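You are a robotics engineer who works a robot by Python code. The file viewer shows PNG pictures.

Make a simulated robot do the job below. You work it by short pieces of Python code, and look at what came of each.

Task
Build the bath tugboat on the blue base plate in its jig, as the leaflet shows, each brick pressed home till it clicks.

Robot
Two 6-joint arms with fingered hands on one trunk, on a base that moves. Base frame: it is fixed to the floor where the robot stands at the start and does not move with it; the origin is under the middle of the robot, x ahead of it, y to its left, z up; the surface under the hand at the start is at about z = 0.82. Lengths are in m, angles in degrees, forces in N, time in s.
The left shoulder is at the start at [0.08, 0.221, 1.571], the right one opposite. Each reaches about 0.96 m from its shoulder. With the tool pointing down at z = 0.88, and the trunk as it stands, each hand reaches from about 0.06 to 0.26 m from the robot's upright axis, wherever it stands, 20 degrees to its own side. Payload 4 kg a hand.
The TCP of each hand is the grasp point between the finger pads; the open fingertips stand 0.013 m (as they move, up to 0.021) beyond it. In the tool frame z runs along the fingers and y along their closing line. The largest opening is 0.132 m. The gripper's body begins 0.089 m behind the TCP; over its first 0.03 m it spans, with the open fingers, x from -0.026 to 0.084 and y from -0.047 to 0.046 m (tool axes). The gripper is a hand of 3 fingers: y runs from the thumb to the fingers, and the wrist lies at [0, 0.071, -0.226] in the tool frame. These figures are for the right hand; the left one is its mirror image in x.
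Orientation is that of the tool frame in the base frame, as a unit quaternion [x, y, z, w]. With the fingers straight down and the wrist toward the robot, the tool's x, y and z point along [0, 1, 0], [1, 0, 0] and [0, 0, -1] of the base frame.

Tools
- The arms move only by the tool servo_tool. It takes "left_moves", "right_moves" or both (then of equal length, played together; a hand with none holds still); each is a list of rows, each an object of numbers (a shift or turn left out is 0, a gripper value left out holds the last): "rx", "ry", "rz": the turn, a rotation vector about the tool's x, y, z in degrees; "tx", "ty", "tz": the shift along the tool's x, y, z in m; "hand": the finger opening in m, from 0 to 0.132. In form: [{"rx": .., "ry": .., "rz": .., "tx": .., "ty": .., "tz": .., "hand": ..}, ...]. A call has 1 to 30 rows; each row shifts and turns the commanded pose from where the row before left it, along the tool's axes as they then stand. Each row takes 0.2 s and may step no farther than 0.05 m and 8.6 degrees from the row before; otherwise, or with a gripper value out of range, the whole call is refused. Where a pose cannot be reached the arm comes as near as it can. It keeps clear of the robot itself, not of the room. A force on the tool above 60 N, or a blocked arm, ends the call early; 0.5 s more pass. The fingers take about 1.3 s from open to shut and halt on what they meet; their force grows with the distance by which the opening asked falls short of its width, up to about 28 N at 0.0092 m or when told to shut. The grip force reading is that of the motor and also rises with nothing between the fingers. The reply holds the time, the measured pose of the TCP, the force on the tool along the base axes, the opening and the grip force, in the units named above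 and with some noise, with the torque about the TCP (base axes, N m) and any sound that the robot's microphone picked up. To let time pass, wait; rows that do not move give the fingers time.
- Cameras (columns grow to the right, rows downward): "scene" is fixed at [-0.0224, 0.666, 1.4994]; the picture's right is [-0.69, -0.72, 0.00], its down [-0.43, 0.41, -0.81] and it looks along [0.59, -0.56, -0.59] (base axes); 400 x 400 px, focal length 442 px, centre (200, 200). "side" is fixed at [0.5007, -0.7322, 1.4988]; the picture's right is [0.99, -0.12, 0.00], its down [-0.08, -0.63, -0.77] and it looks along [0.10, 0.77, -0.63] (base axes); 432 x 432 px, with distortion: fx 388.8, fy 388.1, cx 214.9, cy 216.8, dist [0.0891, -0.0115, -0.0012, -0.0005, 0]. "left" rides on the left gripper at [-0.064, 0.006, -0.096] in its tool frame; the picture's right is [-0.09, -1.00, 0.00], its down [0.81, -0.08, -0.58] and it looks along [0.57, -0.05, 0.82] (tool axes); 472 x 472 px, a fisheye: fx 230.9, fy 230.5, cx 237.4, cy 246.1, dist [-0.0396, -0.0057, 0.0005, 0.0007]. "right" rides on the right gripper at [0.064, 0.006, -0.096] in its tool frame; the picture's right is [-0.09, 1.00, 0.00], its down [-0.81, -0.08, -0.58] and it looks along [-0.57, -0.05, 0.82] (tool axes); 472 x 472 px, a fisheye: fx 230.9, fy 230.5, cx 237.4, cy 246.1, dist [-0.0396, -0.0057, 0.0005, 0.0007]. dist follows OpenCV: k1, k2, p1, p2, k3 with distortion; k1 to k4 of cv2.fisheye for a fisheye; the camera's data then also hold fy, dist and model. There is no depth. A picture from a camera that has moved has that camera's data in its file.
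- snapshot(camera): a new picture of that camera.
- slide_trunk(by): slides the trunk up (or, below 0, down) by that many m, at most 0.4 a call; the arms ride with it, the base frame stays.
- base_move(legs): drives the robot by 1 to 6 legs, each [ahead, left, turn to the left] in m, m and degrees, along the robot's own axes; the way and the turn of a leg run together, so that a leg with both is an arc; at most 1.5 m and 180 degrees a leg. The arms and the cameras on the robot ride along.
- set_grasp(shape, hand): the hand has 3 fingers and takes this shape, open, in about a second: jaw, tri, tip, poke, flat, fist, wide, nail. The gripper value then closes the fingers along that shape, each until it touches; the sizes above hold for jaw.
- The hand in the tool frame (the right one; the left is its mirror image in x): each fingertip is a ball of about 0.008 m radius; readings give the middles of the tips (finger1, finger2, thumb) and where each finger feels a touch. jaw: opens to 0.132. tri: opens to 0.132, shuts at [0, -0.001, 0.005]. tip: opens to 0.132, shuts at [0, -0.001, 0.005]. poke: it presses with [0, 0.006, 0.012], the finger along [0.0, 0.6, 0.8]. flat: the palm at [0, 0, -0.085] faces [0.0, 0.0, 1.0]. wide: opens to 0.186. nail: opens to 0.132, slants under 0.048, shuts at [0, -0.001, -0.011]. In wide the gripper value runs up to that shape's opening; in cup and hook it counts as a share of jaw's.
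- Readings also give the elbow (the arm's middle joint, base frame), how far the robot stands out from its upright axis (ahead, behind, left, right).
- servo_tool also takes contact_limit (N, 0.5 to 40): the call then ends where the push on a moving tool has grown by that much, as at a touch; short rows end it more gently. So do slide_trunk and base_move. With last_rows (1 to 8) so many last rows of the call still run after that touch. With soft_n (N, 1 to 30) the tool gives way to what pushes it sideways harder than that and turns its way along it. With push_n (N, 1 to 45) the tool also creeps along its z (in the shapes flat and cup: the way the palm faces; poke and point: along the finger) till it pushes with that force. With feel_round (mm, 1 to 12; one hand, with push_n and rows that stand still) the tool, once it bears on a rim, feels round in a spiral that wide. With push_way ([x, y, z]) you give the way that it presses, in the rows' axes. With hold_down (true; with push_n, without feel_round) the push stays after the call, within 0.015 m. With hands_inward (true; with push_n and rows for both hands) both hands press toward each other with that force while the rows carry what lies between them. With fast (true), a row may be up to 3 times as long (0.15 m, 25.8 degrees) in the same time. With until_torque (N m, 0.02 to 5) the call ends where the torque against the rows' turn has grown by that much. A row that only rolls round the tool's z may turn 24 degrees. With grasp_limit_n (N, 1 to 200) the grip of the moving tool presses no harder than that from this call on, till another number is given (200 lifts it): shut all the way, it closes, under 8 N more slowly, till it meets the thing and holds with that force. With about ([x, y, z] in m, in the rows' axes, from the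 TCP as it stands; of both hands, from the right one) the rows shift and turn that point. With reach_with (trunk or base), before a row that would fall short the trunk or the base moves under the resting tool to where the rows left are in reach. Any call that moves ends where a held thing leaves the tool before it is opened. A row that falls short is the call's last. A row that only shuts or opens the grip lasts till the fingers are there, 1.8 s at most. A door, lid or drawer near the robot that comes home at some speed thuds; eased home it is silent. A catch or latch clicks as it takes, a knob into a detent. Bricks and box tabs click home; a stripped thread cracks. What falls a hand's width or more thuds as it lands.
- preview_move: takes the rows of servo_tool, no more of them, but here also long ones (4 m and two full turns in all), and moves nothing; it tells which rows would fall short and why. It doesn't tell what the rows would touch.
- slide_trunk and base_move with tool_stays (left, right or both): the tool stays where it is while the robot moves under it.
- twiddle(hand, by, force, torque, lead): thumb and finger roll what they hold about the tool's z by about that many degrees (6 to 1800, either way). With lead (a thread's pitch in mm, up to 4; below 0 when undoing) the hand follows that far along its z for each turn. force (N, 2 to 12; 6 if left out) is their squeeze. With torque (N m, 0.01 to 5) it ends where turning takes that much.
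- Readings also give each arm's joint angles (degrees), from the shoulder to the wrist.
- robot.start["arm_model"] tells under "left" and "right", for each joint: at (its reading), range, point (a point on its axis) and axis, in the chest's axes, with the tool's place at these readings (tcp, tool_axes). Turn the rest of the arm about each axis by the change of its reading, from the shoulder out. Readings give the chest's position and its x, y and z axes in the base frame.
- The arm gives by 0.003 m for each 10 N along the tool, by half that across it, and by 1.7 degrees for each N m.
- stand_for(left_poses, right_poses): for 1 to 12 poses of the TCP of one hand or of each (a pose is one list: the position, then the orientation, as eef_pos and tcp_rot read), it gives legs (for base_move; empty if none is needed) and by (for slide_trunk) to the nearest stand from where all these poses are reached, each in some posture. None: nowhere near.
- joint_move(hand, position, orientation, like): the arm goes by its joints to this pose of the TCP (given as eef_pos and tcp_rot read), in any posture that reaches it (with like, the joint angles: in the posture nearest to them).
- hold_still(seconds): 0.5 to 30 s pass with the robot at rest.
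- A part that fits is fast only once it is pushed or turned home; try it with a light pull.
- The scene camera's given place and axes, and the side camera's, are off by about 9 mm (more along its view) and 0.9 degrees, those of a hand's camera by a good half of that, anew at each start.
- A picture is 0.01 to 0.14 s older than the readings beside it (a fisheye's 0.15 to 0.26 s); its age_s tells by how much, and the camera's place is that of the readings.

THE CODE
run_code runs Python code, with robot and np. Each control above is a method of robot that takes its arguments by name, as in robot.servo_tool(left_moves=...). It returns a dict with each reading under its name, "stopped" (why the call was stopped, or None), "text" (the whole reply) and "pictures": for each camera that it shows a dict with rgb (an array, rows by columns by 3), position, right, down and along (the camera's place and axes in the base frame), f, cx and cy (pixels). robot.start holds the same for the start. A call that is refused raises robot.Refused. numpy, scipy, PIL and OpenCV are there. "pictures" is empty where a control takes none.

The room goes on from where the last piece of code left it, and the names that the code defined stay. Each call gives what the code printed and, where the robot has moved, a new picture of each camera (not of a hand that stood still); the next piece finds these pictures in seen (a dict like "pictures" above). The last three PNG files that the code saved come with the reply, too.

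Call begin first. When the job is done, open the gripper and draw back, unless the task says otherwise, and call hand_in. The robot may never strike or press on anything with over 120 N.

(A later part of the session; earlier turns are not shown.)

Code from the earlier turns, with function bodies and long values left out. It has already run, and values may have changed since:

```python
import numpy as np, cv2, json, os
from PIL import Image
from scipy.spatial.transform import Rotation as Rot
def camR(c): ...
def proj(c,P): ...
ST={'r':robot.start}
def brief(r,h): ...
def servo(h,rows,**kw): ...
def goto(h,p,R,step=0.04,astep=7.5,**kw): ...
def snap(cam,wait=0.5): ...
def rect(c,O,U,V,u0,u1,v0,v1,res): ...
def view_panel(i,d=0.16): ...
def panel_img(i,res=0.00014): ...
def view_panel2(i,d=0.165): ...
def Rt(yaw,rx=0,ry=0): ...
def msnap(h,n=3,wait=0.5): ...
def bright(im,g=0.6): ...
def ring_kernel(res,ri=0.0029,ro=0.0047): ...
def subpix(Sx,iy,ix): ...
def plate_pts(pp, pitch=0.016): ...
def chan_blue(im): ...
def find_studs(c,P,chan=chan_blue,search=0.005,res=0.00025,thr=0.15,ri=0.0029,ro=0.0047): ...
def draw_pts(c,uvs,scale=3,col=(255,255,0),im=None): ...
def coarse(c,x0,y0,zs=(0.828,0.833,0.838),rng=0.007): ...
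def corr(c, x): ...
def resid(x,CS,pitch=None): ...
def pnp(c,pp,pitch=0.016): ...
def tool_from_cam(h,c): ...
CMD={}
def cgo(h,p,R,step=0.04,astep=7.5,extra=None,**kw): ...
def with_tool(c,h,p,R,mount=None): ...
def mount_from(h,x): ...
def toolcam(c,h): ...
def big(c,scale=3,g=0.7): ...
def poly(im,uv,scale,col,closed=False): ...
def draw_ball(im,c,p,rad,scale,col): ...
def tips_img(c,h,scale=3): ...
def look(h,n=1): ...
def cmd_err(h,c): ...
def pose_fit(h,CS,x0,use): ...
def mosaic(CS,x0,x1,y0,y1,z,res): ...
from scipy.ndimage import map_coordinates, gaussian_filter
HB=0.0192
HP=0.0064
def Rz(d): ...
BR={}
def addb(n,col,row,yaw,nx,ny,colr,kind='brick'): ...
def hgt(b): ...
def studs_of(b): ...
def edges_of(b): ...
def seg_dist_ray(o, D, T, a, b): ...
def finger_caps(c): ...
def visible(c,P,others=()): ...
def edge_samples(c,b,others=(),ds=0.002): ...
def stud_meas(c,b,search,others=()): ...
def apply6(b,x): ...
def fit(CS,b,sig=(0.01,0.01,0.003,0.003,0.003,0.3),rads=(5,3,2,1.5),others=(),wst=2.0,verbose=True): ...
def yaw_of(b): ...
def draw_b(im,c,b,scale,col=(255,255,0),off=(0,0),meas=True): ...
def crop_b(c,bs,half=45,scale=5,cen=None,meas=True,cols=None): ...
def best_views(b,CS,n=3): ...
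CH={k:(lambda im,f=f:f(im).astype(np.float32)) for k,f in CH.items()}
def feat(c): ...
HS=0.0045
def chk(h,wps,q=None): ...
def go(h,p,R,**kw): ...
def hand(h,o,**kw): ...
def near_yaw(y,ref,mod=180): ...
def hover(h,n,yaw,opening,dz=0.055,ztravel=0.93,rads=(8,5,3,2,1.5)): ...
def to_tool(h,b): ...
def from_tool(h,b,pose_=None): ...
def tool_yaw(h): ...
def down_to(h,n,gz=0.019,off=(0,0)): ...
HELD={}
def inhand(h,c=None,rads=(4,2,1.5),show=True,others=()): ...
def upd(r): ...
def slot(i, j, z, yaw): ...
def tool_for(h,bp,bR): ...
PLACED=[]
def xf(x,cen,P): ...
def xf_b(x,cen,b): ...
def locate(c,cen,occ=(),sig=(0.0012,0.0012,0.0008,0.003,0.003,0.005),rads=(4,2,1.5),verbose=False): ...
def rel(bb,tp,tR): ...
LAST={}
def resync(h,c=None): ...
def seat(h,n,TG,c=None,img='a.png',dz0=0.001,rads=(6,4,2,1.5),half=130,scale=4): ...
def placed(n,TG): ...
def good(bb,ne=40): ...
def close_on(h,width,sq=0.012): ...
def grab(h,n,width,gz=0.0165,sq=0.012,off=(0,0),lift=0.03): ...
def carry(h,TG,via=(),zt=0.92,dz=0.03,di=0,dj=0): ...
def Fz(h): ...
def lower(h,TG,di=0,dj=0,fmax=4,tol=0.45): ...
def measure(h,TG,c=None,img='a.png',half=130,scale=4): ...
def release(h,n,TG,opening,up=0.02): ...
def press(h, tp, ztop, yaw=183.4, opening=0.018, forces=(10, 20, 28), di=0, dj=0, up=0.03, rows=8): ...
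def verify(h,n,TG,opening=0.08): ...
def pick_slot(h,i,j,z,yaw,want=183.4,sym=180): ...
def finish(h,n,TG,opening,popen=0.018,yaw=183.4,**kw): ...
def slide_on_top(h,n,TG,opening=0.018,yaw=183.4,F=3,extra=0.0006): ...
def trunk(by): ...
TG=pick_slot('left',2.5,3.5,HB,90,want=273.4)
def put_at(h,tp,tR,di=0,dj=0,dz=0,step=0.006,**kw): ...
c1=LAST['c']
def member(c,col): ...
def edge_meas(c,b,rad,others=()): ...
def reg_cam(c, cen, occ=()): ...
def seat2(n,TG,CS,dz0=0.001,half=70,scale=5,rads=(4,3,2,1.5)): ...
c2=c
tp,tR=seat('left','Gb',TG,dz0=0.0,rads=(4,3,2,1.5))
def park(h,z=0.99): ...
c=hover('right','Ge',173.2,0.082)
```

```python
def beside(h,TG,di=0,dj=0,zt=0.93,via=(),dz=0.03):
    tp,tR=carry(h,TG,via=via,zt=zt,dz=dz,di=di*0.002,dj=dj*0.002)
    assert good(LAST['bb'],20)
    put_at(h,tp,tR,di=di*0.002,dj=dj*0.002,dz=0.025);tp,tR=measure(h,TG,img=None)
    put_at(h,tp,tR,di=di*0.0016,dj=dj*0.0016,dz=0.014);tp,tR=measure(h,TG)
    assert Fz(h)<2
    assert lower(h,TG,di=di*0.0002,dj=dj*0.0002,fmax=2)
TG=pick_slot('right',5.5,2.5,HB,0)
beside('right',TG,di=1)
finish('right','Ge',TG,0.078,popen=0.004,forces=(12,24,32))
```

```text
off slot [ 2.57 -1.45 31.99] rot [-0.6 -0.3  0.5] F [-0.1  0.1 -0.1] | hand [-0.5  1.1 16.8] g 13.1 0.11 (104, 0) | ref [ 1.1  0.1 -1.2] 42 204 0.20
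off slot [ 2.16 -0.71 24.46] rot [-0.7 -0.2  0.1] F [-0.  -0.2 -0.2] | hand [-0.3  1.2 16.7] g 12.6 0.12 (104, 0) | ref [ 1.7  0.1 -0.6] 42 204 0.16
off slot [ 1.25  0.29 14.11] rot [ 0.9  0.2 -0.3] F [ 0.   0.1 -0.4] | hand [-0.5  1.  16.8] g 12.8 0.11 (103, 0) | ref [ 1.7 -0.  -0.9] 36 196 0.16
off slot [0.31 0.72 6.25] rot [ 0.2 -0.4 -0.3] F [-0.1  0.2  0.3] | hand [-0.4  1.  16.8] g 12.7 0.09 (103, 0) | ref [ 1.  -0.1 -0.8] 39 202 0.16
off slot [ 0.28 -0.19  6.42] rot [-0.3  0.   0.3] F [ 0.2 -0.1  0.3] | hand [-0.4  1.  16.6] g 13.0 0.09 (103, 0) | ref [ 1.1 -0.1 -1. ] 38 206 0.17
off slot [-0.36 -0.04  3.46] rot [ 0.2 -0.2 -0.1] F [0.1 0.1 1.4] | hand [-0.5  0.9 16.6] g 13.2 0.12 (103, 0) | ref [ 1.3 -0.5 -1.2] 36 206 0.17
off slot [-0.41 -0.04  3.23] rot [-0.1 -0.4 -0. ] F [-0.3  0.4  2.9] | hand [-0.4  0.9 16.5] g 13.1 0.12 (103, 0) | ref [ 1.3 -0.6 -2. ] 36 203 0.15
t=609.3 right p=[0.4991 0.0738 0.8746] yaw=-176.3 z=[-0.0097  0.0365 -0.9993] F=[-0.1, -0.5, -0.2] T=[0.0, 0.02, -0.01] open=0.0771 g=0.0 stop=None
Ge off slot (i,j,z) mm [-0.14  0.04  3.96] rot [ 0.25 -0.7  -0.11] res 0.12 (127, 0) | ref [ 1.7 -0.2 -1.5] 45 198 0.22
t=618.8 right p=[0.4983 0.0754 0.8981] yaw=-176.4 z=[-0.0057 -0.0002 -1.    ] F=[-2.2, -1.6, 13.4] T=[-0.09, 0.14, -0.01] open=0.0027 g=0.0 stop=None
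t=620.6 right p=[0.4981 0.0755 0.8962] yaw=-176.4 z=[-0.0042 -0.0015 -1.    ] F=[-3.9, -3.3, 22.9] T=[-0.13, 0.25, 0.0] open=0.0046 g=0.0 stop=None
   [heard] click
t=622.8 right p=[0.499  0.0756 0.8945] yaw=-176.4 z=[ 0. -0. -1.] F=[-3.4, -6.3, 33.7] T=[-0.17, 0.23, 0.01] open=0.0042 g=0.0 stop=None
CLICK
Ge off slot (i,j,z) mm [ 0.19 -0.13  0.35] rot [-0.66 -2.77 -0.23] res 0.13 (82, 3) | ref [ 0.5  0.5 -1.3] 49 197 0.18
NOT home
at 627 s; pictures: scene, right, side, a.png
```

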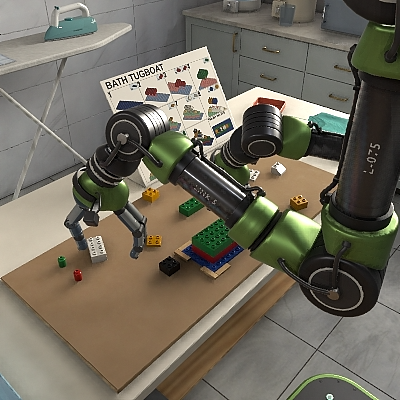

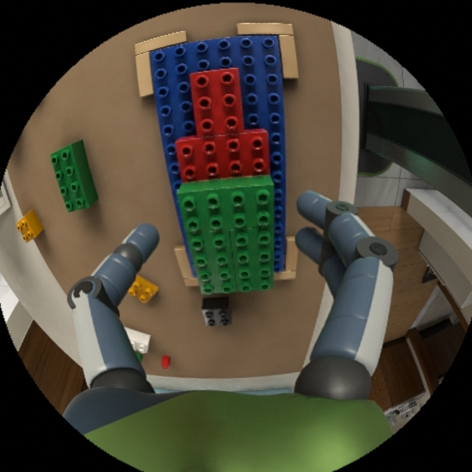

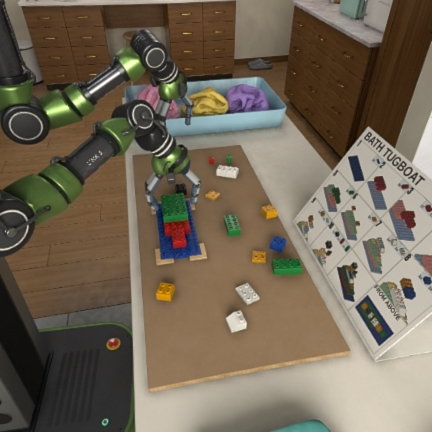

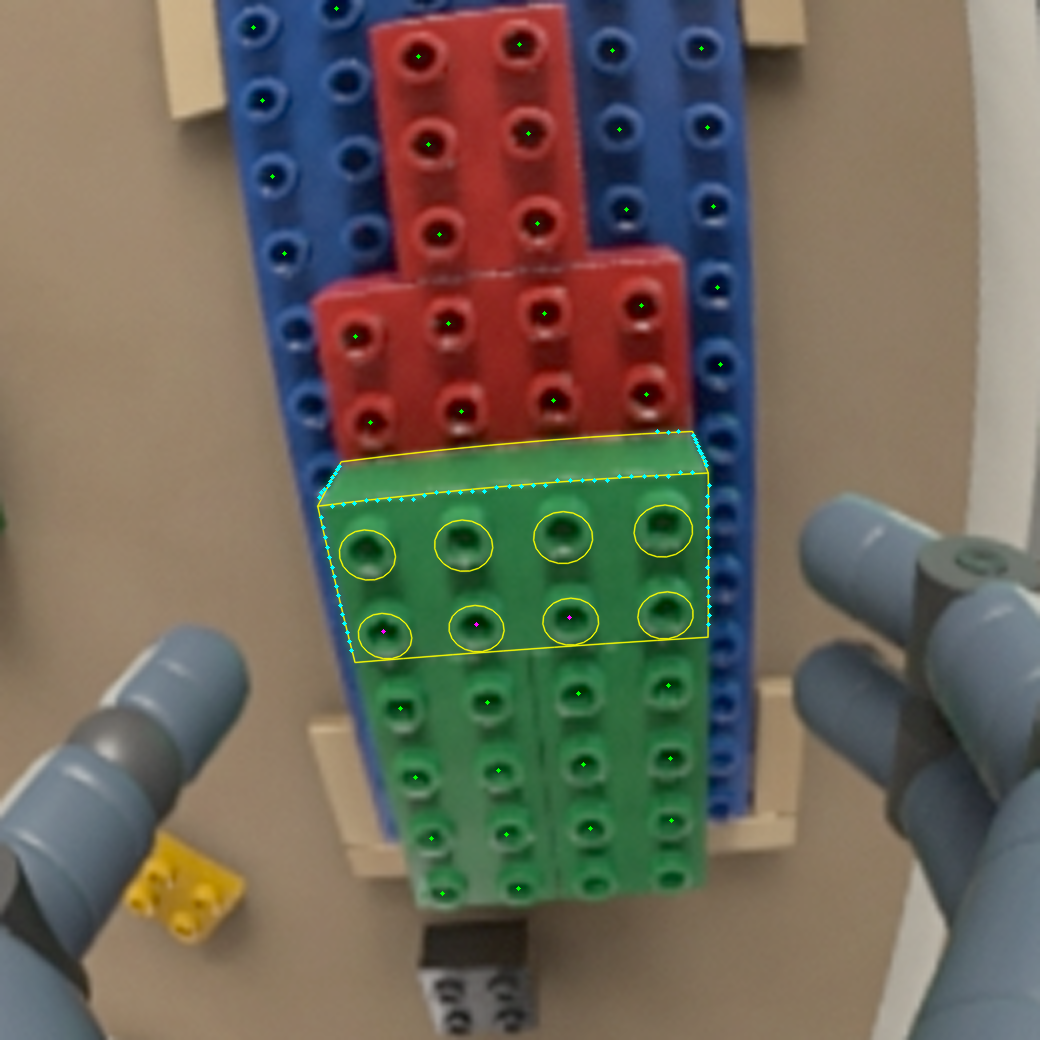

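```python
_es=edge_samples
def edge_samples(c,b,others=(),ds=0.002):
    Q,Tn,W=_es(c,b,others,ds);return Q,Tn,np.where(W<1,0.2,W)
def stud_meas(c,b,search,others=()):
    Q=studs_of(b);P=b['p']+Q@b['R'].T
    ok=visible(c,P,others)
    for d in ([.004,0,0],[-.004,0,0],[0,.004,0],[0,-.004,0]): ok&=visible(c,P+d,others)
    Q,P=Q[ok],P[ok];f=find_studs(c,P,CH[b['col']],search=max(search,0.002),thr=0.10)
    return Q[[s[0] for s in f]].reshape(-1,3),np.array([s[1] for s in f]).reshape(-1,2)
seat('right','Ge',TG,c=LAST['c'],dz0=0,rads=(4,3,2,1.5))
```

```text
Ge off slot (i,j,z) mm [-0.02 -0.05  0.2 ] rot [-0.28  0.64  0.16] res 0.13 (77, 8) | ref [ 0.5  0.5 -1.3] 51 197 0.18
at 627 s; pictures: a.png
```

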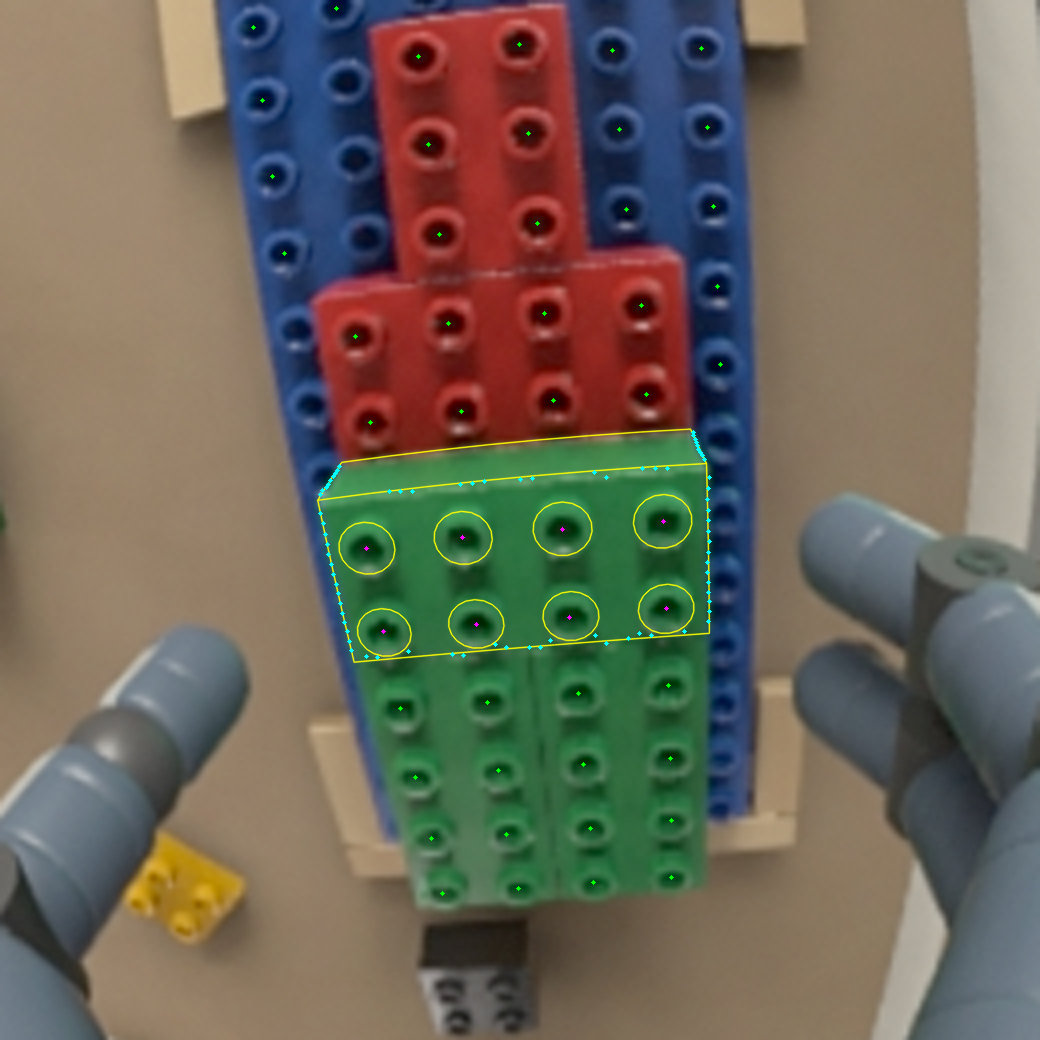

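```python
placed('Ge',TG)
c=hover('right','Gd',175.4,0.080)
assert good(BR['Gd'])
grab('right','Gd',0.064,sq=0.010,gz=0.019,off=(0.001,0))
assert HELD['right']['res']<0.3
TG=pick_slot('right',7.5,2.5,HB,0)
beside('right',TG,di=1)
finish('right','Gd',TG,0.078,popen=0.004,forces=(12,24,32))
```

```text
cmd err (array([-0.6, -1.3, -1.2]), array([ 0.38, -0.23, -0.13]))
Gd [ 0.7442 -0.1177  0.831 ] yaw -4.4 up [ 0. -0.] res 0.14 (132, 8)
t=633.6 right p=[ 0.7448 -0.1184  0.8497] yaw=175.4 z=[ 0.0031  0.0055 -1.    ] F=[-0.2, 0.0, 0.3] T=[0.01, 0.04, -0.01] open=0.0804 g=0.0 stop=None
Gd [ 0.7447 -0.1191  0.8302] yaw -4.1 up [ 0. -0.] res 0.15 (125, 8)
in tool mm [ 0.3838 -0.5929 19.7472]
t=637.9 right p=[ 0.7444 -0.1185  0.8495] yaw=175.4 z=[ 0.0031  0.0055 -1.    ] F=[-0.6, 0.6, -0.4] T=[0.01, -0.02, -0.04] open=0.0586 g=13.4 stop=None
[[0.0121, 0.0366, 0.0047], [-0.0121, 0.0368, 0.0045], [0.0004, -0.0382, 0.0044]] [[0.0118, 0.0326, 0.0047], [-0.0118, 0.032, 0.0049], [-0.0001, -0.0324, 0.0043]]
in hand Gd mm [ 0.2  0.4 19.8] up [1.9 0.4] yaw -90.0 res 0.12 (79, 8) open 0.0586 g 14.0
[[0.0121, 0.0366, 0.0047], [-0.0121, 0.0368, 0.0045], [0.0004, -0.0382, 0.0044]] [[0.0122, 0.0311, 0.0052], [-0.0116, 0.0318, 0.0049], [-0.0004, -0.0325, 0.0035]]
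off slot [ 2.92  0.33 32.25] rot [-0.8 -0.2  0.5] F [-0.1 -0.1 -0.3] | hand [ 0.7  0.8 19. ] g 13.9 0.18 (85, 8) | ref [-0.7  0.4 -1.4] 39 220 0.20
off slot [ 1.53 -0.91 24.98] rot [0.2 0.3 0.1] F [ 0.3  0.2 -0.1] | hand [ 0.7  0.8 18.9] g 14.1 0.15 (88, 8) | ref [ 0.2  0.  -1.3] 38 216 0.17
off slot [ 1.38  0.3  14.29] rot [ 0.2 -0.2 -0.2] F [ 0.2 -0.   0.4] | hand [ 0.7  0.7 18.9] g 13.6 0.14 (87, 8) | ref [ 0.1 -0.2 -1.6] 34 195 0.18
off slot [0.58 0.12 5.41] rot [ 0.5 -0.  -0.4] F [ 0.1 -0.4  0. ] | hand [ 0.6  0.5 18.9] g 14.0 0.13 (89, 8) | ref [ 0.   0.2 -0.8] 37 187 0.16
off slot [0.16 0.11 4.11] rot [-0.3  1.9  0.3] F [-0.1 -0.6  3. ] | hand [ 0.3  0.7 18.6] g 14.3 0.14 (90, 8) | ref [-0.3  0.5 -1.5] 35 184 0.19
t=653.5 right p=[0.5007 0.0446 0.8784] yaw=-176.8 z=[-0.0034 -0.0298 -0.9996] F=[0.2, 0.7, -0.7] T=[0.0, -0.01, -0.02] open=0.0765 g=0.0 stop=None
Gd off slot (i,j,z) mm [-0.41  0.28  4.5 ] rot [0.12 3.76 0.14] res 0.16 (122, 8) | ref [-0.3  0.4 -0.3] 43 189 0.19
Traceback (most recent call last):
  File "code84", line 9, in <module>
    finish('right','Gd',TG,0.078,popen=0.004,forces=(12,24,32))
    ~~~~~~^^^^^^^^^^^^^^^^^^^^^^^^^^^^^^^^^^^^^^^^^^^^^^^^^^^^^
  File "code60", line 5, in finish
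    assert np.hypot(d[0],d[1])<1.3 and d[2]<4.3 and abs(a[2])<2 and good(LAST['bb'],15),'check'
           ^^^^^^^^^^^^^^^^^^^^^^^^^^^^^^^^^^^^^^^^^^^^^^^^^^^^^^^^^^^^^^^^^^^^^^^^^^^^
AssertionError: check
at 655 s; pictures: scene, right, side, a.png
```

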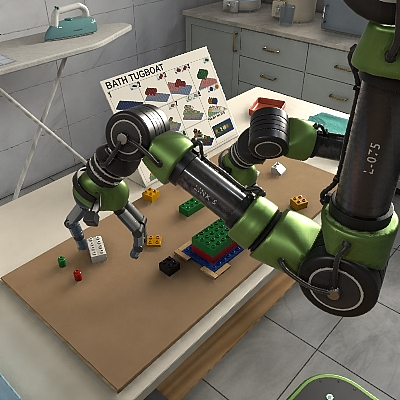

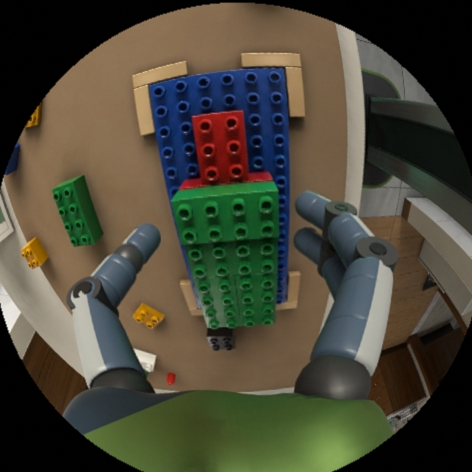

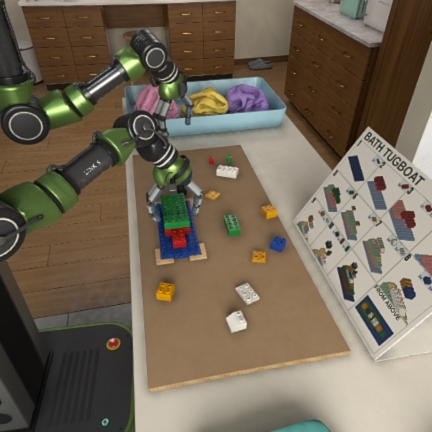

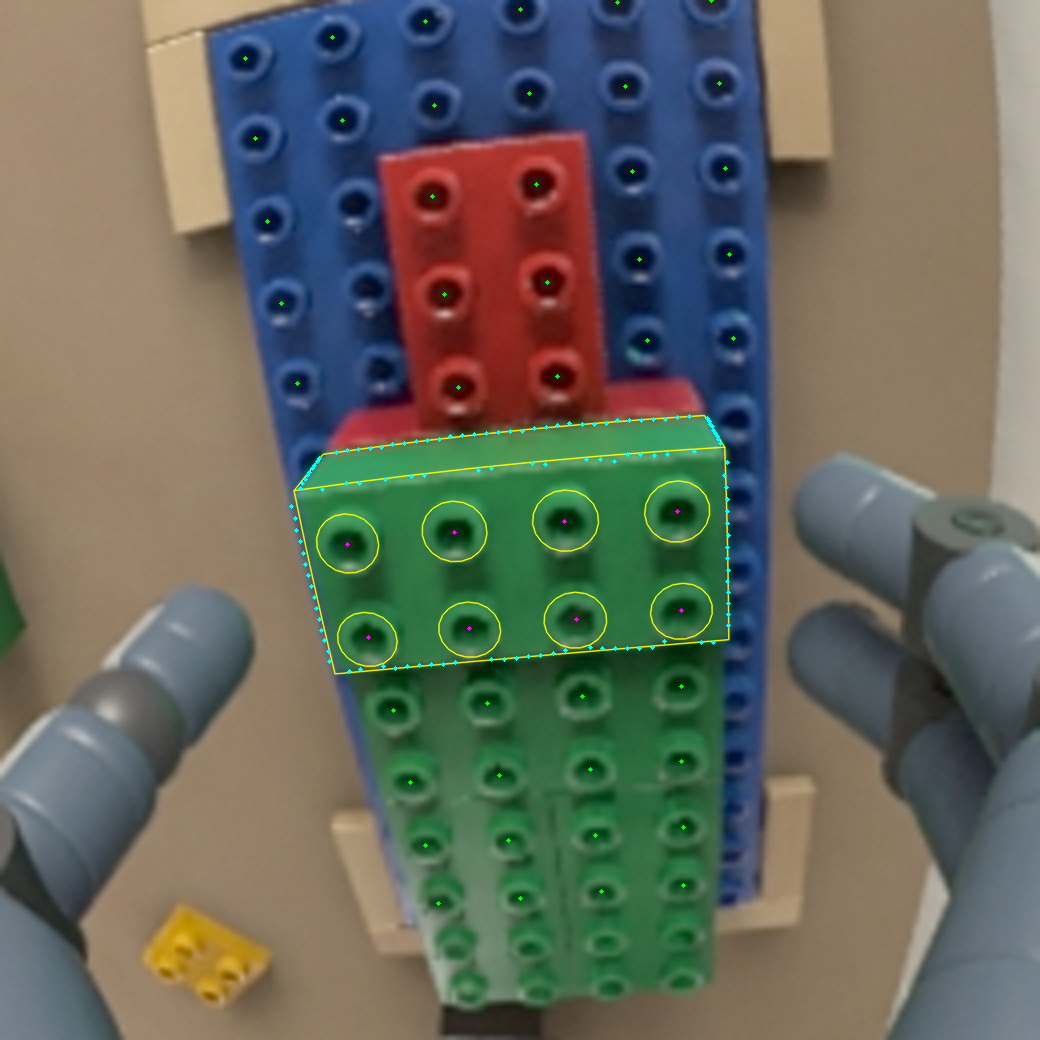

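```python
tp=LAST['tp'].copy()
ck=press('right',tp,tp[2]+HB+HS,opening=0.004,forces=(6,14,24,32))
if verify('right','Gd',TG) and ck: placed('Gd',TG)
```

```text
t=663.3 right p=[0.5002 0.0445 0.8982] yaw=-176.9 z=[ 0.0028  0.0029 -1.    ] F=[-0.6, -0.4, 6.3] T=[-0.02, -0.05, 0.0] open=0.0048 g=0.1 stop=None
t=665.5 right p=[0.4993 0.044  0.8967] yaw=-176.8 z=[ 0.0042  0.0015 -1.    ] F=[-2.3, -1.0, 12.5] T=[-0.05, 0.04, 0.0] open=0.0052 g=0.0 stop=None
   [heard] click
t=667.3 right p=[0.4995 0.044  0.8944] yaw=-176.8 z=[ 0.0084  0.0031 -1.    ] F=[-3.0, -4.7, 23.9] T=[-0.13, 0.05, -0.01] open=0.0036 g=0.0 stop=None
CLICK
Gd off slot (i,j,z) mm [-0.01 -0.09  0.31] rot [-0.52  1.03  0.42] res 0.16 (80, 8) | ref [ 0.5  0.8 -0.6] 44 216 0.17
home
at 671 s; pictures: scene, right, side, a.png
```

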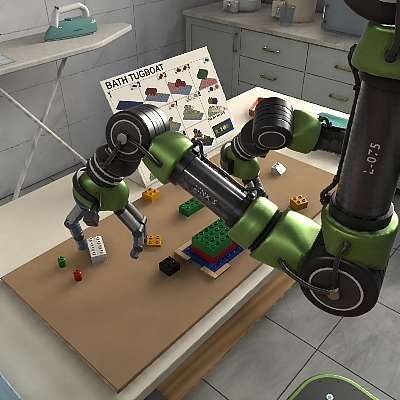

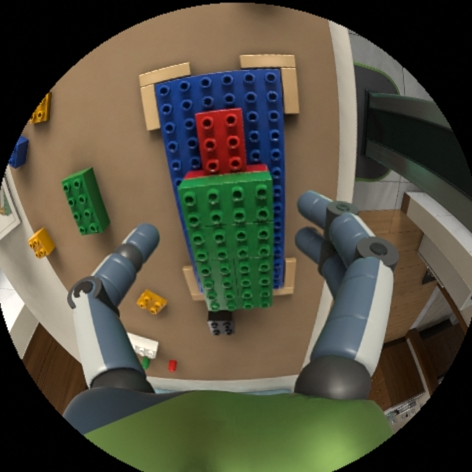

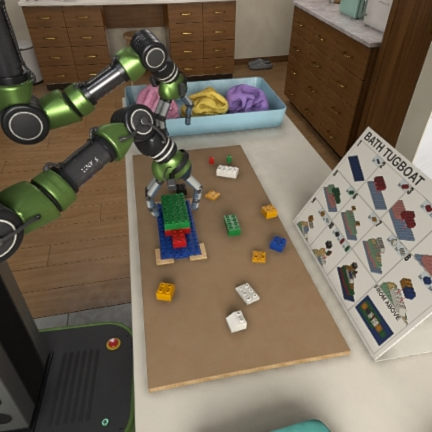

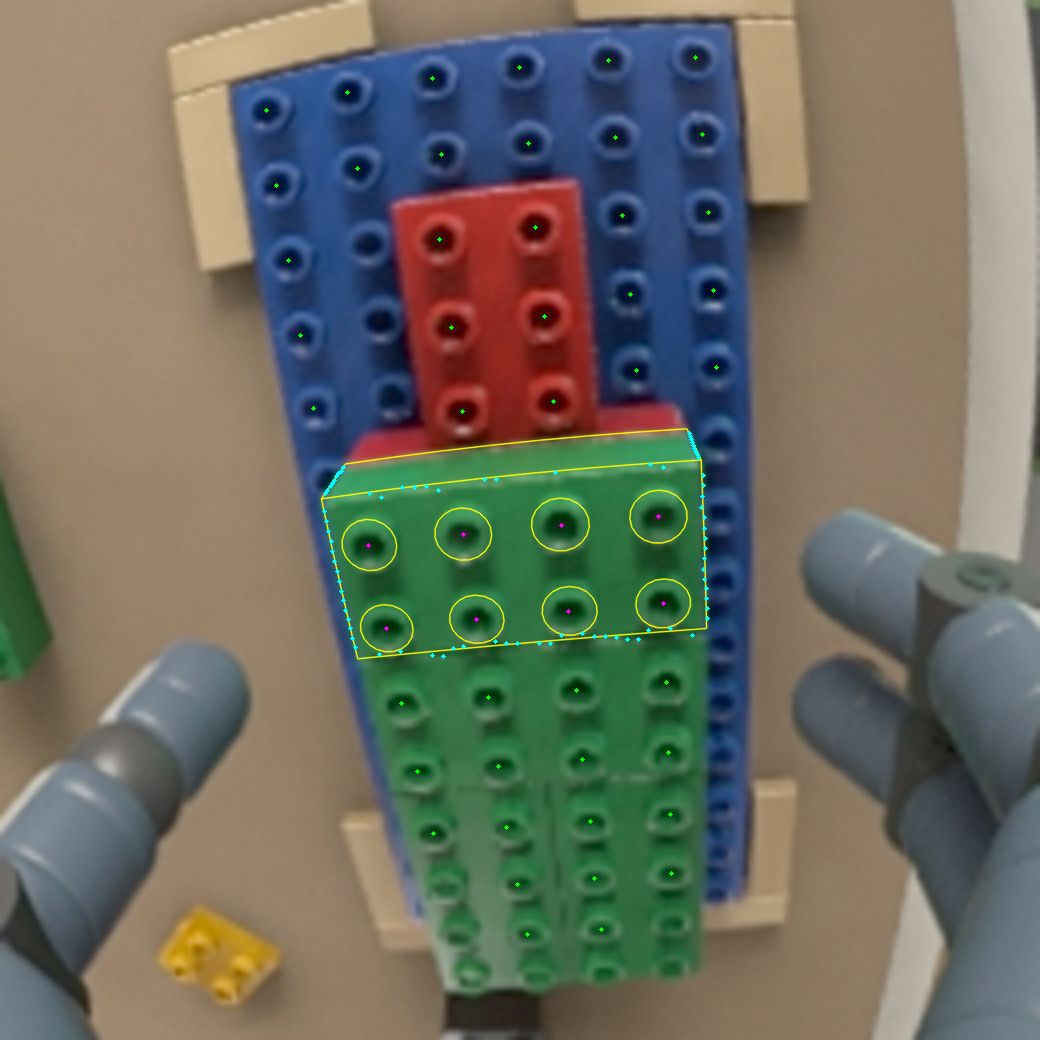

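```python
def finish(h,n,TG,opening,popen=0.004,yaw=183.4,**kw):
    tp,tR=release(h,n,TG,opening)
    d,a=LAST['d'],LAST['a']
    assert np.hypot(d[0],d[1])<1.1 and d[2]<4.7 and abs(a[2])<2 and good(LAST['bb'],10),'check'
    ck=press(h,tp,tp[2]+hgt(BR[n])+HS,yaw=yaw,opening=popen,**kw)
    ok=verify(h,n,TG)
    if ck: placed(n,TG)
def verify(h,n,TG,opening=0.08):
    hand(h,opening);resync(h);seat(h,n,TG,dz0=0.0,rads=(4,3,2,1.5))
    ok=np.abs(LAST['d']).max()<0.9 and np.abs(LAST['a'][:2]).max()<1.8
    print('home' if ok else 'NOT home');return ok
c=hover('right','Gc',183.4,0.050)
assert good(BR['Gc'])
grab('right','Gc',0.032,sq=0.009,gz=0.0175)
assert HELD['right']['res']<0.3
TG=pick_slot('right',10.5,2.5,HB,90)
beside('right',TG,di=1)
finish('right','Gc',TG,0.050,forces=(8,16,24,32),di=-0.007)
```

```text
cmd err (array([-1.8,  1. ,  0. ]), array([0.02, 0.18, 0.31]))
Gc [0.6447 0.0461 0.8294] yaw 92.9 up [ 0. -0.] res 0.15 (118, 8)
t=677.4 right p=[0.6441 0.0456 0.848 ] yaw=-176.8 z=[-0.0028 -0.0001 -1.    ] F=[-0.1, -0.8, 0.0] T=[-0.03, -0.01, -0.01] open=0.0498 g=0.1 stop=None
Gc [0.6441 0.0458 0.8296] yaw 92.9 up [ 0. -0.] res 0.10 (116, 8)
in tool mm [ 0.3193  0.5638 17.2724]
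t=681.4 right p=[0.6439 0.0456 0.8479] yaw=-176.8 z=[-0.0028 -0.0001 -1.    ] F=[0.7, 0.0, -0.6] T=[0.03, 0.01, -0.01] open=0.03 g=21.5 stop=None
[[0.0114, 0.0222, 0.0047], [-0.0118, 0.022, 0.0046], [0.0001, -0.0211, 0.0022]] [[0.0121, 0.0175, 0.0037], [-0.0119, 0.0172, 0.0053], [-0.001, -0.015, 0.0024]]
in hand Gc mm [ 0.2  0.8 16.5] up [1.1 1.9] yaw 179.9 res 0.12 (84, 8) open 0.03 g 22.1
[[0.0114, 0.0222, 0.0047], [-0.0124, 0.021, 0.0045], [0.0001, -0.0211, 0.0022]] [[0.0122, 0.0156, 0.0039], [-0.0121, 0.0165, 0.0037], [0.0007, -0.0151, 0.0034]]
off slot [ 3.62 -0.79 31.59] rot [-0.5  0.3  0.4] F [-0.2  0.3 -0.4] | hand [ 0.5  0.6 15.8] g 21.5 0.15 (90, 8) | ref [ 0.9  1.4 -0.9] 16 132 0.13
off slot [ 2.34  0.68 24.89] rot [-0.2 -0.  -0.1] F [-0.2 -0.1  0.1] | hand [ 0.6  0.7 15.6] g 21.9 0.15 (92, 8) | ref [ 0.1  1.6 -0.6] 18 132 0.14
off slot [ 1.79 -0.45 14.22] rot [-0.9  0.5  0.4] F [-0.3  0.1  0.3] | hand [ 0.4  0.2 15.9] g 20.8 0.13 (92, 8) | ref [ 1.   2.  -1.1] 14 133 0.16
off slot [-0.16 -0.41  5.9 ] rot [-0.3 -0.1 -0.1] F [-0.2 -0.1  0.1] | hand [ 0.5  0.4 15.8] g 21.0 0.13 (97, 8) | ref [ 1.4  1.6 -0.7] 15 152 0.14
off slot [-0.05 -0.06  6.22] rot [-0.   0.2 -0.1] F [ 0.1 -0.  -0.3] | hand [ 0.4  0.3 15.8] g 20.9 0.15 (98, 8) | ref [ 1.4  1.4 -0.8] 13 155 0.11
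off slot [-0.07  0.19  3.83] rot [ 0.3  1.5 -0.3] F [ 0.7 -0.3  1.7] | hand [ 0.2  0.3 15.7] g 21.0 0.13 (99, 8) | ref [ 1.3  1.4 -1.2] 13 158 0.11
off slot [-0.76 -0.22  3.18] rot [0.3 1.4 0.1] F [-0.3  0.3  2.6] | hand [ 0.1  0.4 15.6] g 21.0 0.15 (102, 8) | ref [ 1.6  0.8 -1.7] 14 153 0.11
t=699.3 right p=[ 0.503  -0.0034  0.8748] yaw=-177.1 z=[ 0.0023 -0.0353 -0.9994] F=[0.2, 1.2, -0.2] T=[0.03, 0.0, 0.0] open=0.0497 g=0.0 stop=None
Gc off slot (i,j,z) mm [-0.66 -0.05  3.15] rot [ 0.59  1.43 -0.04] res 0.17 (106, 8) | ref [ 1.   0.9 -1.4] 23 169 0.18
t=707.4 right p=[0.5022 0.0011 0.8991] yaw=-176.4 z=[ 0.0027  0.0029 -1.    ] F=[1.4, -0.9, 9.0] T=[0.0, -0.09, -0.03] open=0.0037 g=0.1 stop=None
   [heard] click
t=709.7 right p=[0.5037 0.0033 0.8947] yaw=-176.4 z=[ 0.0027  0.0029 -1.    ] F=[-2.3, -0.5, 13.7] T=[0.01, 0.08, -0.03] open=0.005 g=5.4 stop=None
   [stopped in row 3 (right hand)] the held thing left the tool; the commanded pose is now the measured one
CLICK
Gc off slot (i,j,z) mm [-0.59  0.17 -0.54] rot [ 0.3   0.78 -0.  ] res 0.19 (103, 8) | ref [ 0.5  0.5 -0.5] 28 194 0.16
home
at 713 s; pictures: scene, right, side, a.png
```

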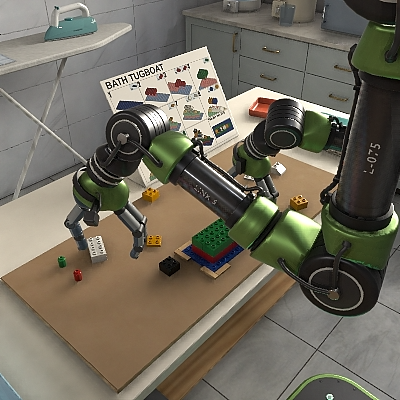

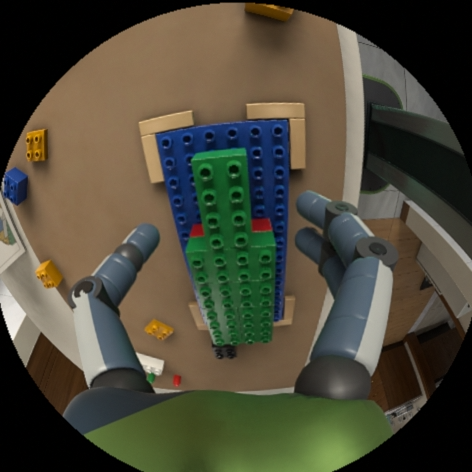

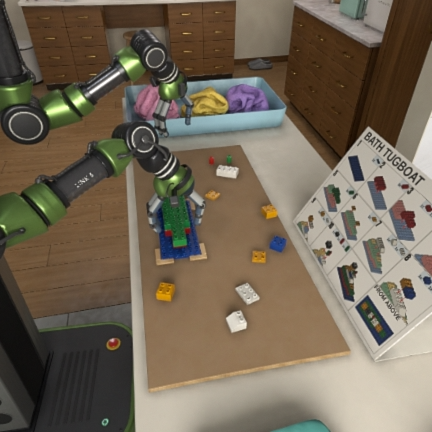

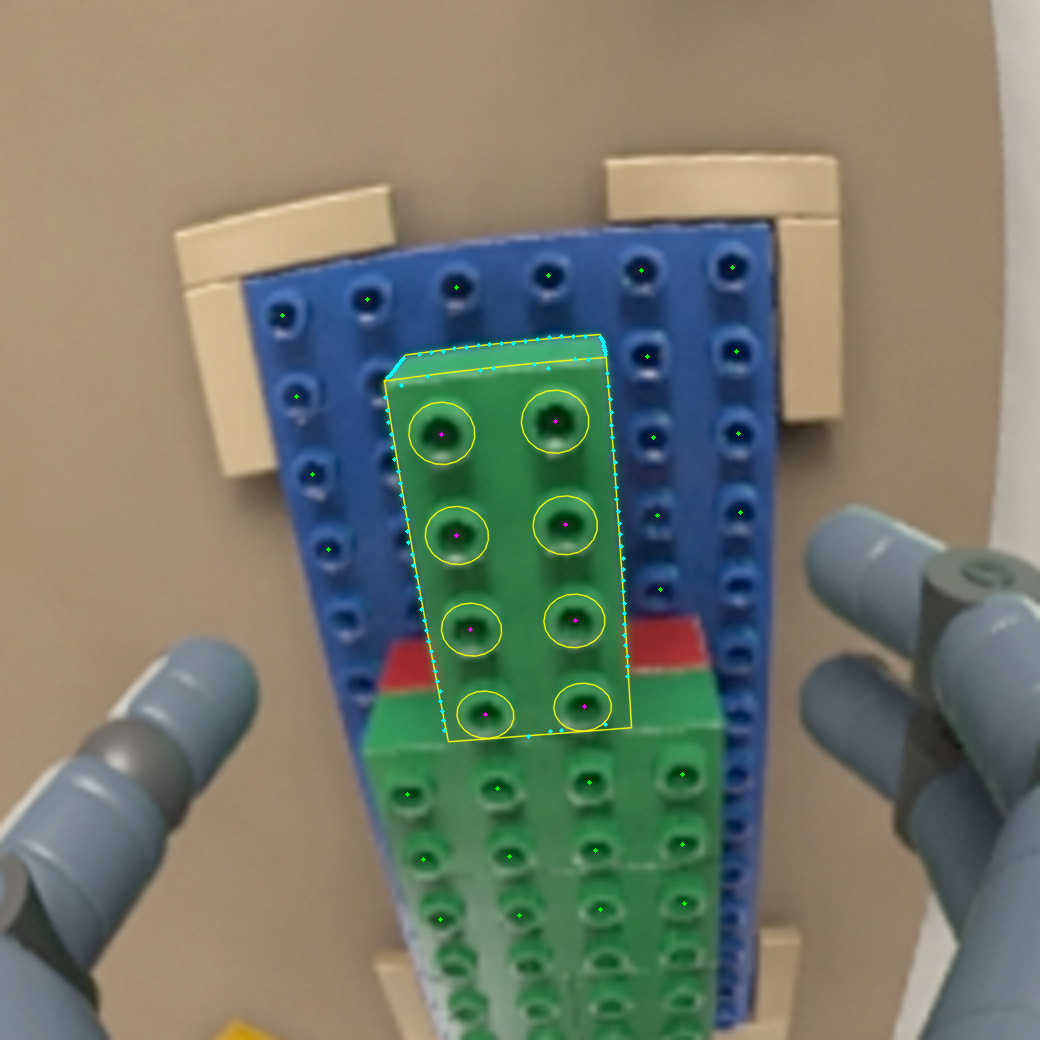

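```python
c=hover('right','Pb',166.2,0.046,dz=0.04)
b=BR['Pb'];HP0=HP
for hp in (0.0064,0.008,0.0096):
    HP=hp;bb=fit([c],b,(0.01,0.01,0.004,0.001,0.001,0.3),rads=(4,3,2,1.5))
HP=HP0
Image.fromarray(crop_b(c,[BR['Pb']],50,9)).save('a.png')
Image.fromarray(crop_b(c,[],50,9,cen=proj(c,b['p'])[0])).save('b.png')
```

```text
cmd err (array([ 0.3,  0.6, -0.3]), array([ 0.04, -0.02,  0.09]))
Pb [ 0.6903 -0.0724  0.8308] yaw -13.3 up [ 0. -0.] res 0.15 (68, 4)
Pb [ 0.6903 -0.0723  0.8305] yaw -13.3 up [ 0. -0.] res 0.13 (68, 4)
Pb [ 0.6906 -0.0716  0.8282] yaw -13.3 up [ 0. -0.] res 0.12 (76, 4)
Pb [ 0.6907 -0.0711  0.8264] yaw -13.3 up [ 0. -0.] res 0.16 (78, 4)
at 717 s; pictures: scene, right, side, a.png, b.png
```

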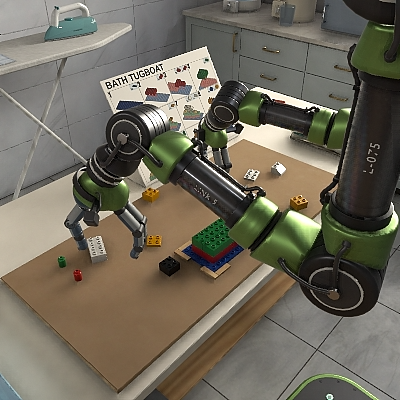

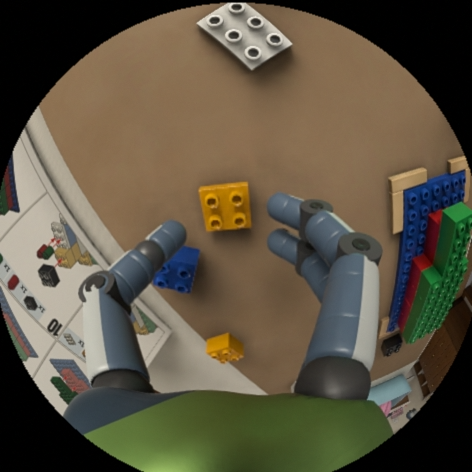

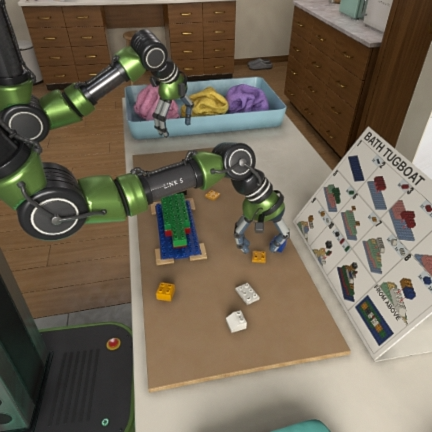

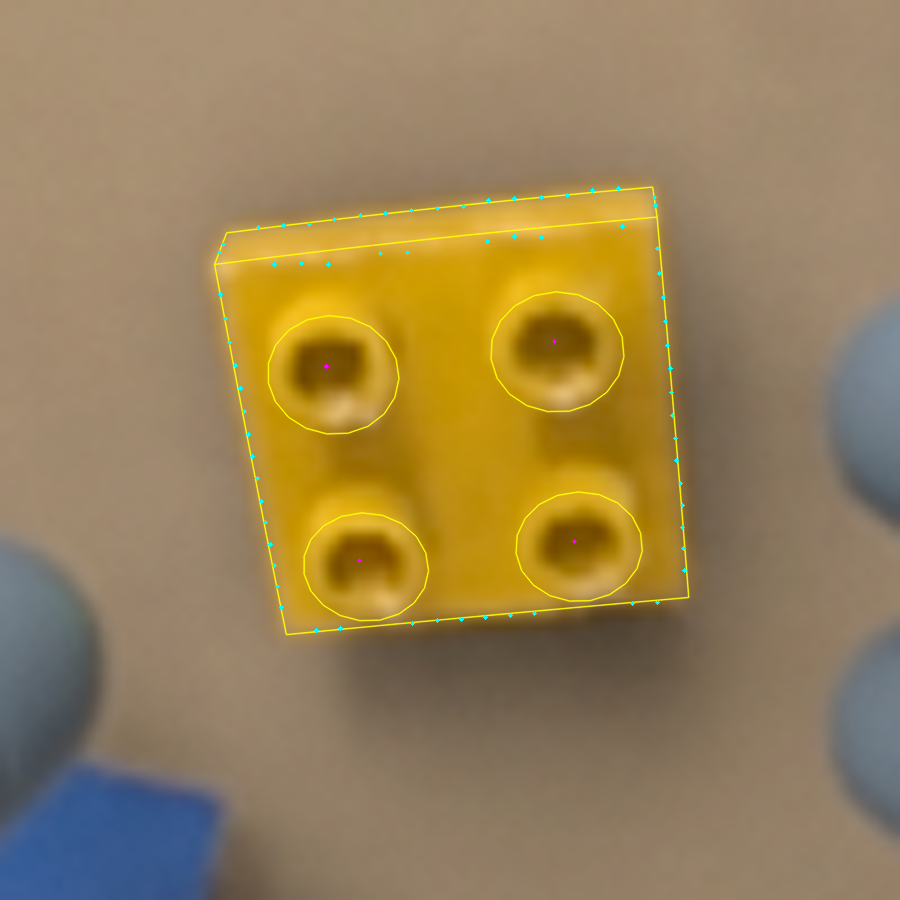

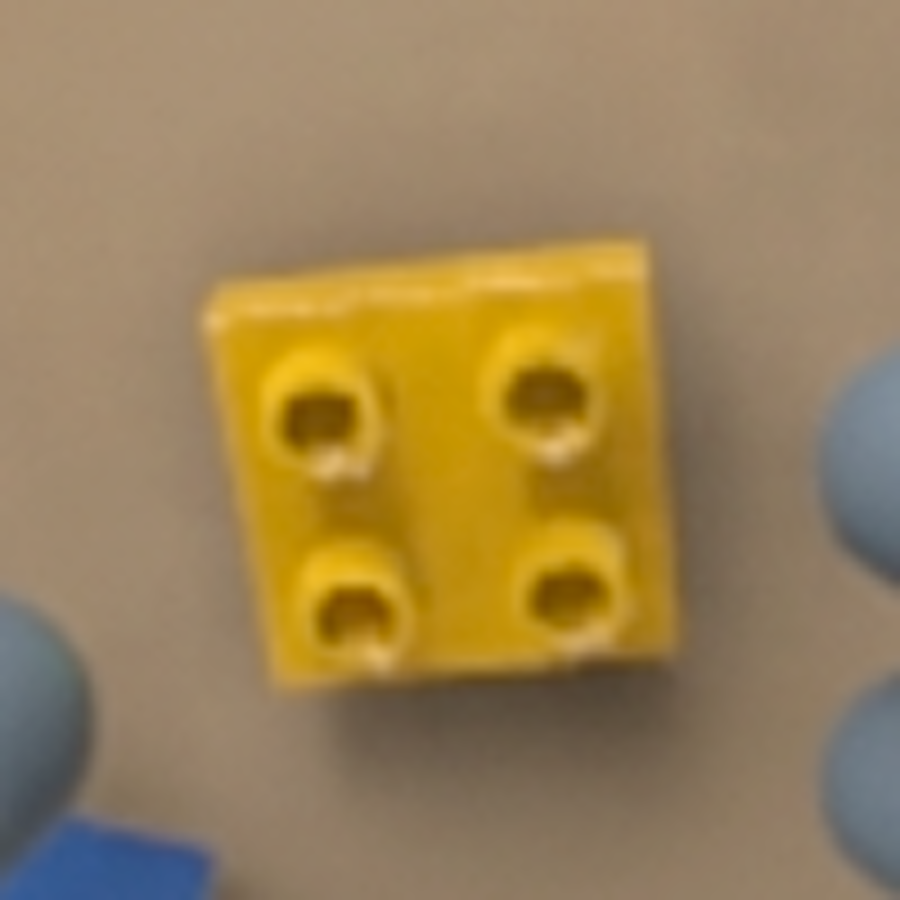

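```python
h='right';n='Pb'
c=down_to(h,n,0.0165);HELD[h]=to_tool(h,BR[n])
r=hand(h,0.040)
r=servo(h,[{}]*5,push_n=3);brief(r,h);print(r[h+'_fingertips'],r.get(h+'_touch'))
c=resync(h);c=look(h);BR[n]=fit([c],BR[n],(0.01,0.01,0.003,0.001,0.001,0.3),rads=(6,4,2,1.5));HELD[h]=to_tool(h,BR[n]);print(HELD[h]['p']*1000,ST['r'][h+'_mean force'])
Image.fromarray(crop_b(c,[BR[n]],80,6)).save('a.png')
```

```text
t=719.2 right p=[ 0.6898 -0.0725  0.8477] yaw=166.8 z=[-0.0031 -0.0025 -1.    ] F=[0.2, 0.9, -0.2] T=[0.01, 0.04, 0.02] open=0.0454 g=0.1 stop=None
Pb [ 0.69   -0.0725  0.8306] yaw -13.1 up [ 0. -0.] res 0.10 (72, 4)
in tool mm [ 0.0893  0.2148 16.7292]
t=722.4 right p=[ 0.6903 -0.0727  0.8473] yaw=166.8 z=[-0.0031 -0.0025 -1.    ] F=[-0.3, -1.1, 5.3] T=[-0.03, -0.06, -0.01] open=0.0377 g=0.0 stop=None
[[0.0122, 0.028, 0.0056], [-0.0124, 0.028, 0.006], [0.0, -0.029, 0.004]] [[0.0113, 0.027, 0.0145], [-0.0116, 0.0268, 0.0149], [0.0, -0.0318, 0.0148]]
Pb [ 0.69   -0.0732  0.8311] yaw -13.1 up [ 0. -0.] res 0.12 (71, 4)
[ 0.3655  0.1603 16.0095] [-0.18, -0.43, 4.31]
at 723 s; pictures: scene, right, side, a.png
```

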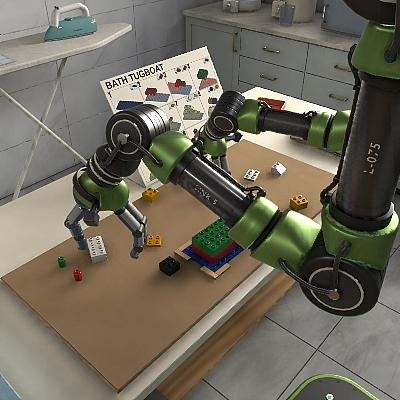

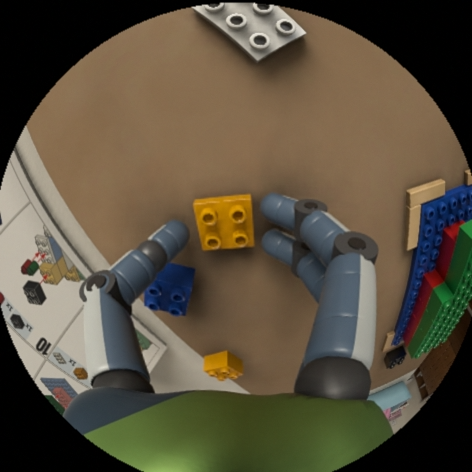

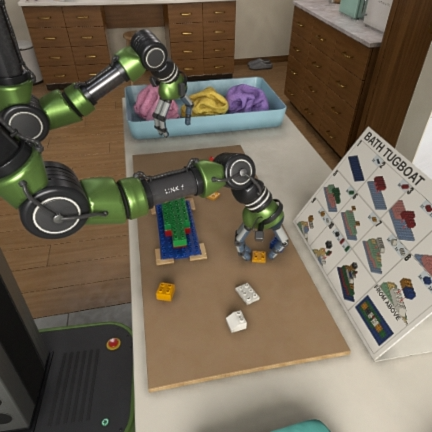

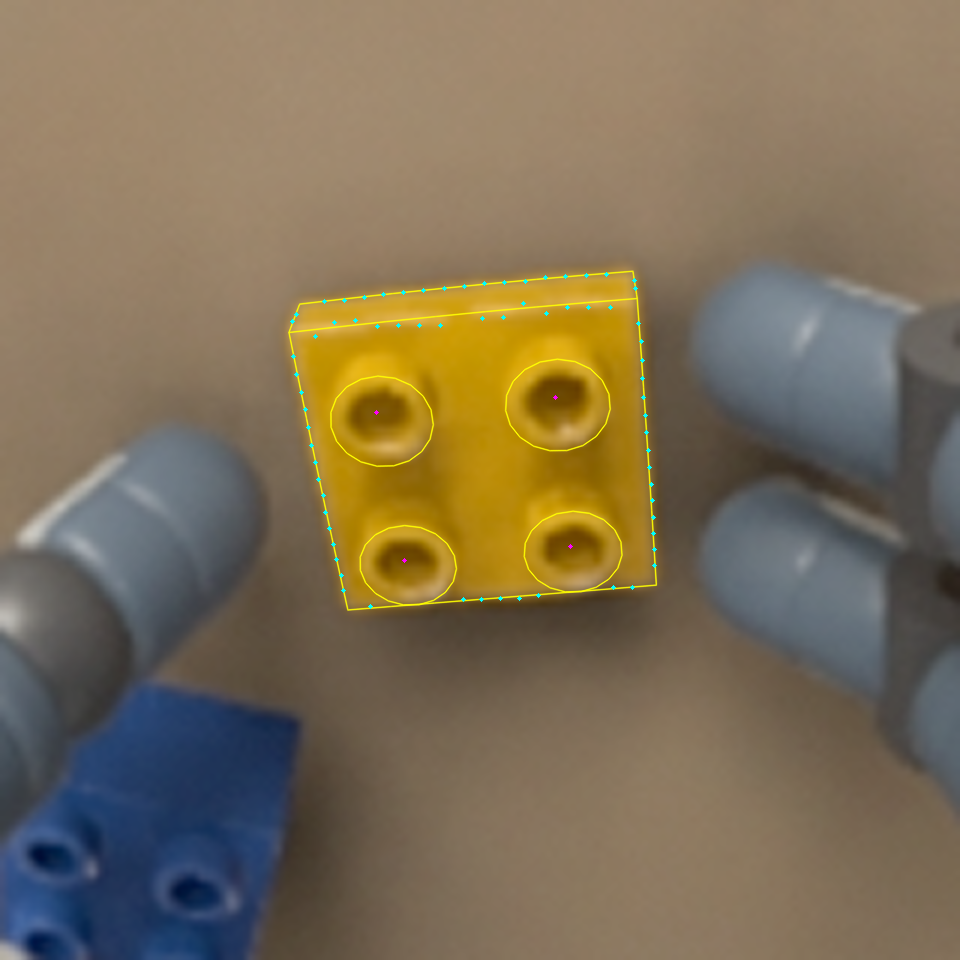

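```python
r=servo(h,[{'hand':0.030},{},{},{}],push_n=2);brief(r,h);print(r[h+'_fingertips'],r.get(h+'_touch'))
r=servo(h,[{'hand':0.024},{},{},{}],push_n=2);brief(r,h);print(r[h+'_fingertips'],r.get(h+'_touch'))
c=resync(h);c,bb=inhand(h,rads=(6,4,2,1.5));print(ST['r'][h+'_fingertips'],ST['r'].get(h+'_touch'),ST['r'][h+'_mean force'])
Image.fromarray(crop_b(c,[bb],80,6)).save('a.png')
```

```text
t=725.3 right p=[ 0.69   -0.0718  0.8488] yaw=166.8 z=[-0.0031 -0.0025 -1.    ] F=[-0.2, 0.5, 2.5] T=[-0.04, 0.01, -0.01] open=0.0248 g=0.1 stop=None
[[0.0123, 0.02, 0.0051], [-0.0121, 0.0195, 0.0047], [0.0005, -0.0219, 0.0038]] [[0.012, 0.0146, 0.0095], [-0.0112, 0.0152, 0.0104], [-0.0001, -0.0161, 0.0104]]
t=726.3 right p=[ 0.6904 -0.072   0.8488] yaw=166.8 z=[-0.0031 -0.0025 -1.    ] F=[0.2, 0.1, 1.8] T=[0.02, -0.01, 0.0] open=0.0247 g=0.0 stop=None
[[0.0123, 0.02, 0.0051], [-0.0121, 0.0195, 0.0047], [0.0005, -0.0219, 0.0038]] [[0.0126, 0.0149, 0.0099], [-0.0106, 0.0153, 0.0096], [-0.0006, -0.0159, 0.0097]]
in hand Pb mm [-0.2  0.1 18.5] up [ 0.6 -3. ] yaw -90.8 res 0.12 (46, 2) open 0.0236 g 0.1
[[0.0123, 0.02, 0.0051], [-0.0121, 0.0189, 0.005], [0.0005, -0.0219, 0.0038]] [[0.0121, 0.0152, 0.0094], [-0.0105, 0.0142, 0.0102], [-0.0002, -0.0154, 0.0099]] [-0.75, 0.28, 2.43]
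at 727 s; pictures: scene, right, side, a.png
```

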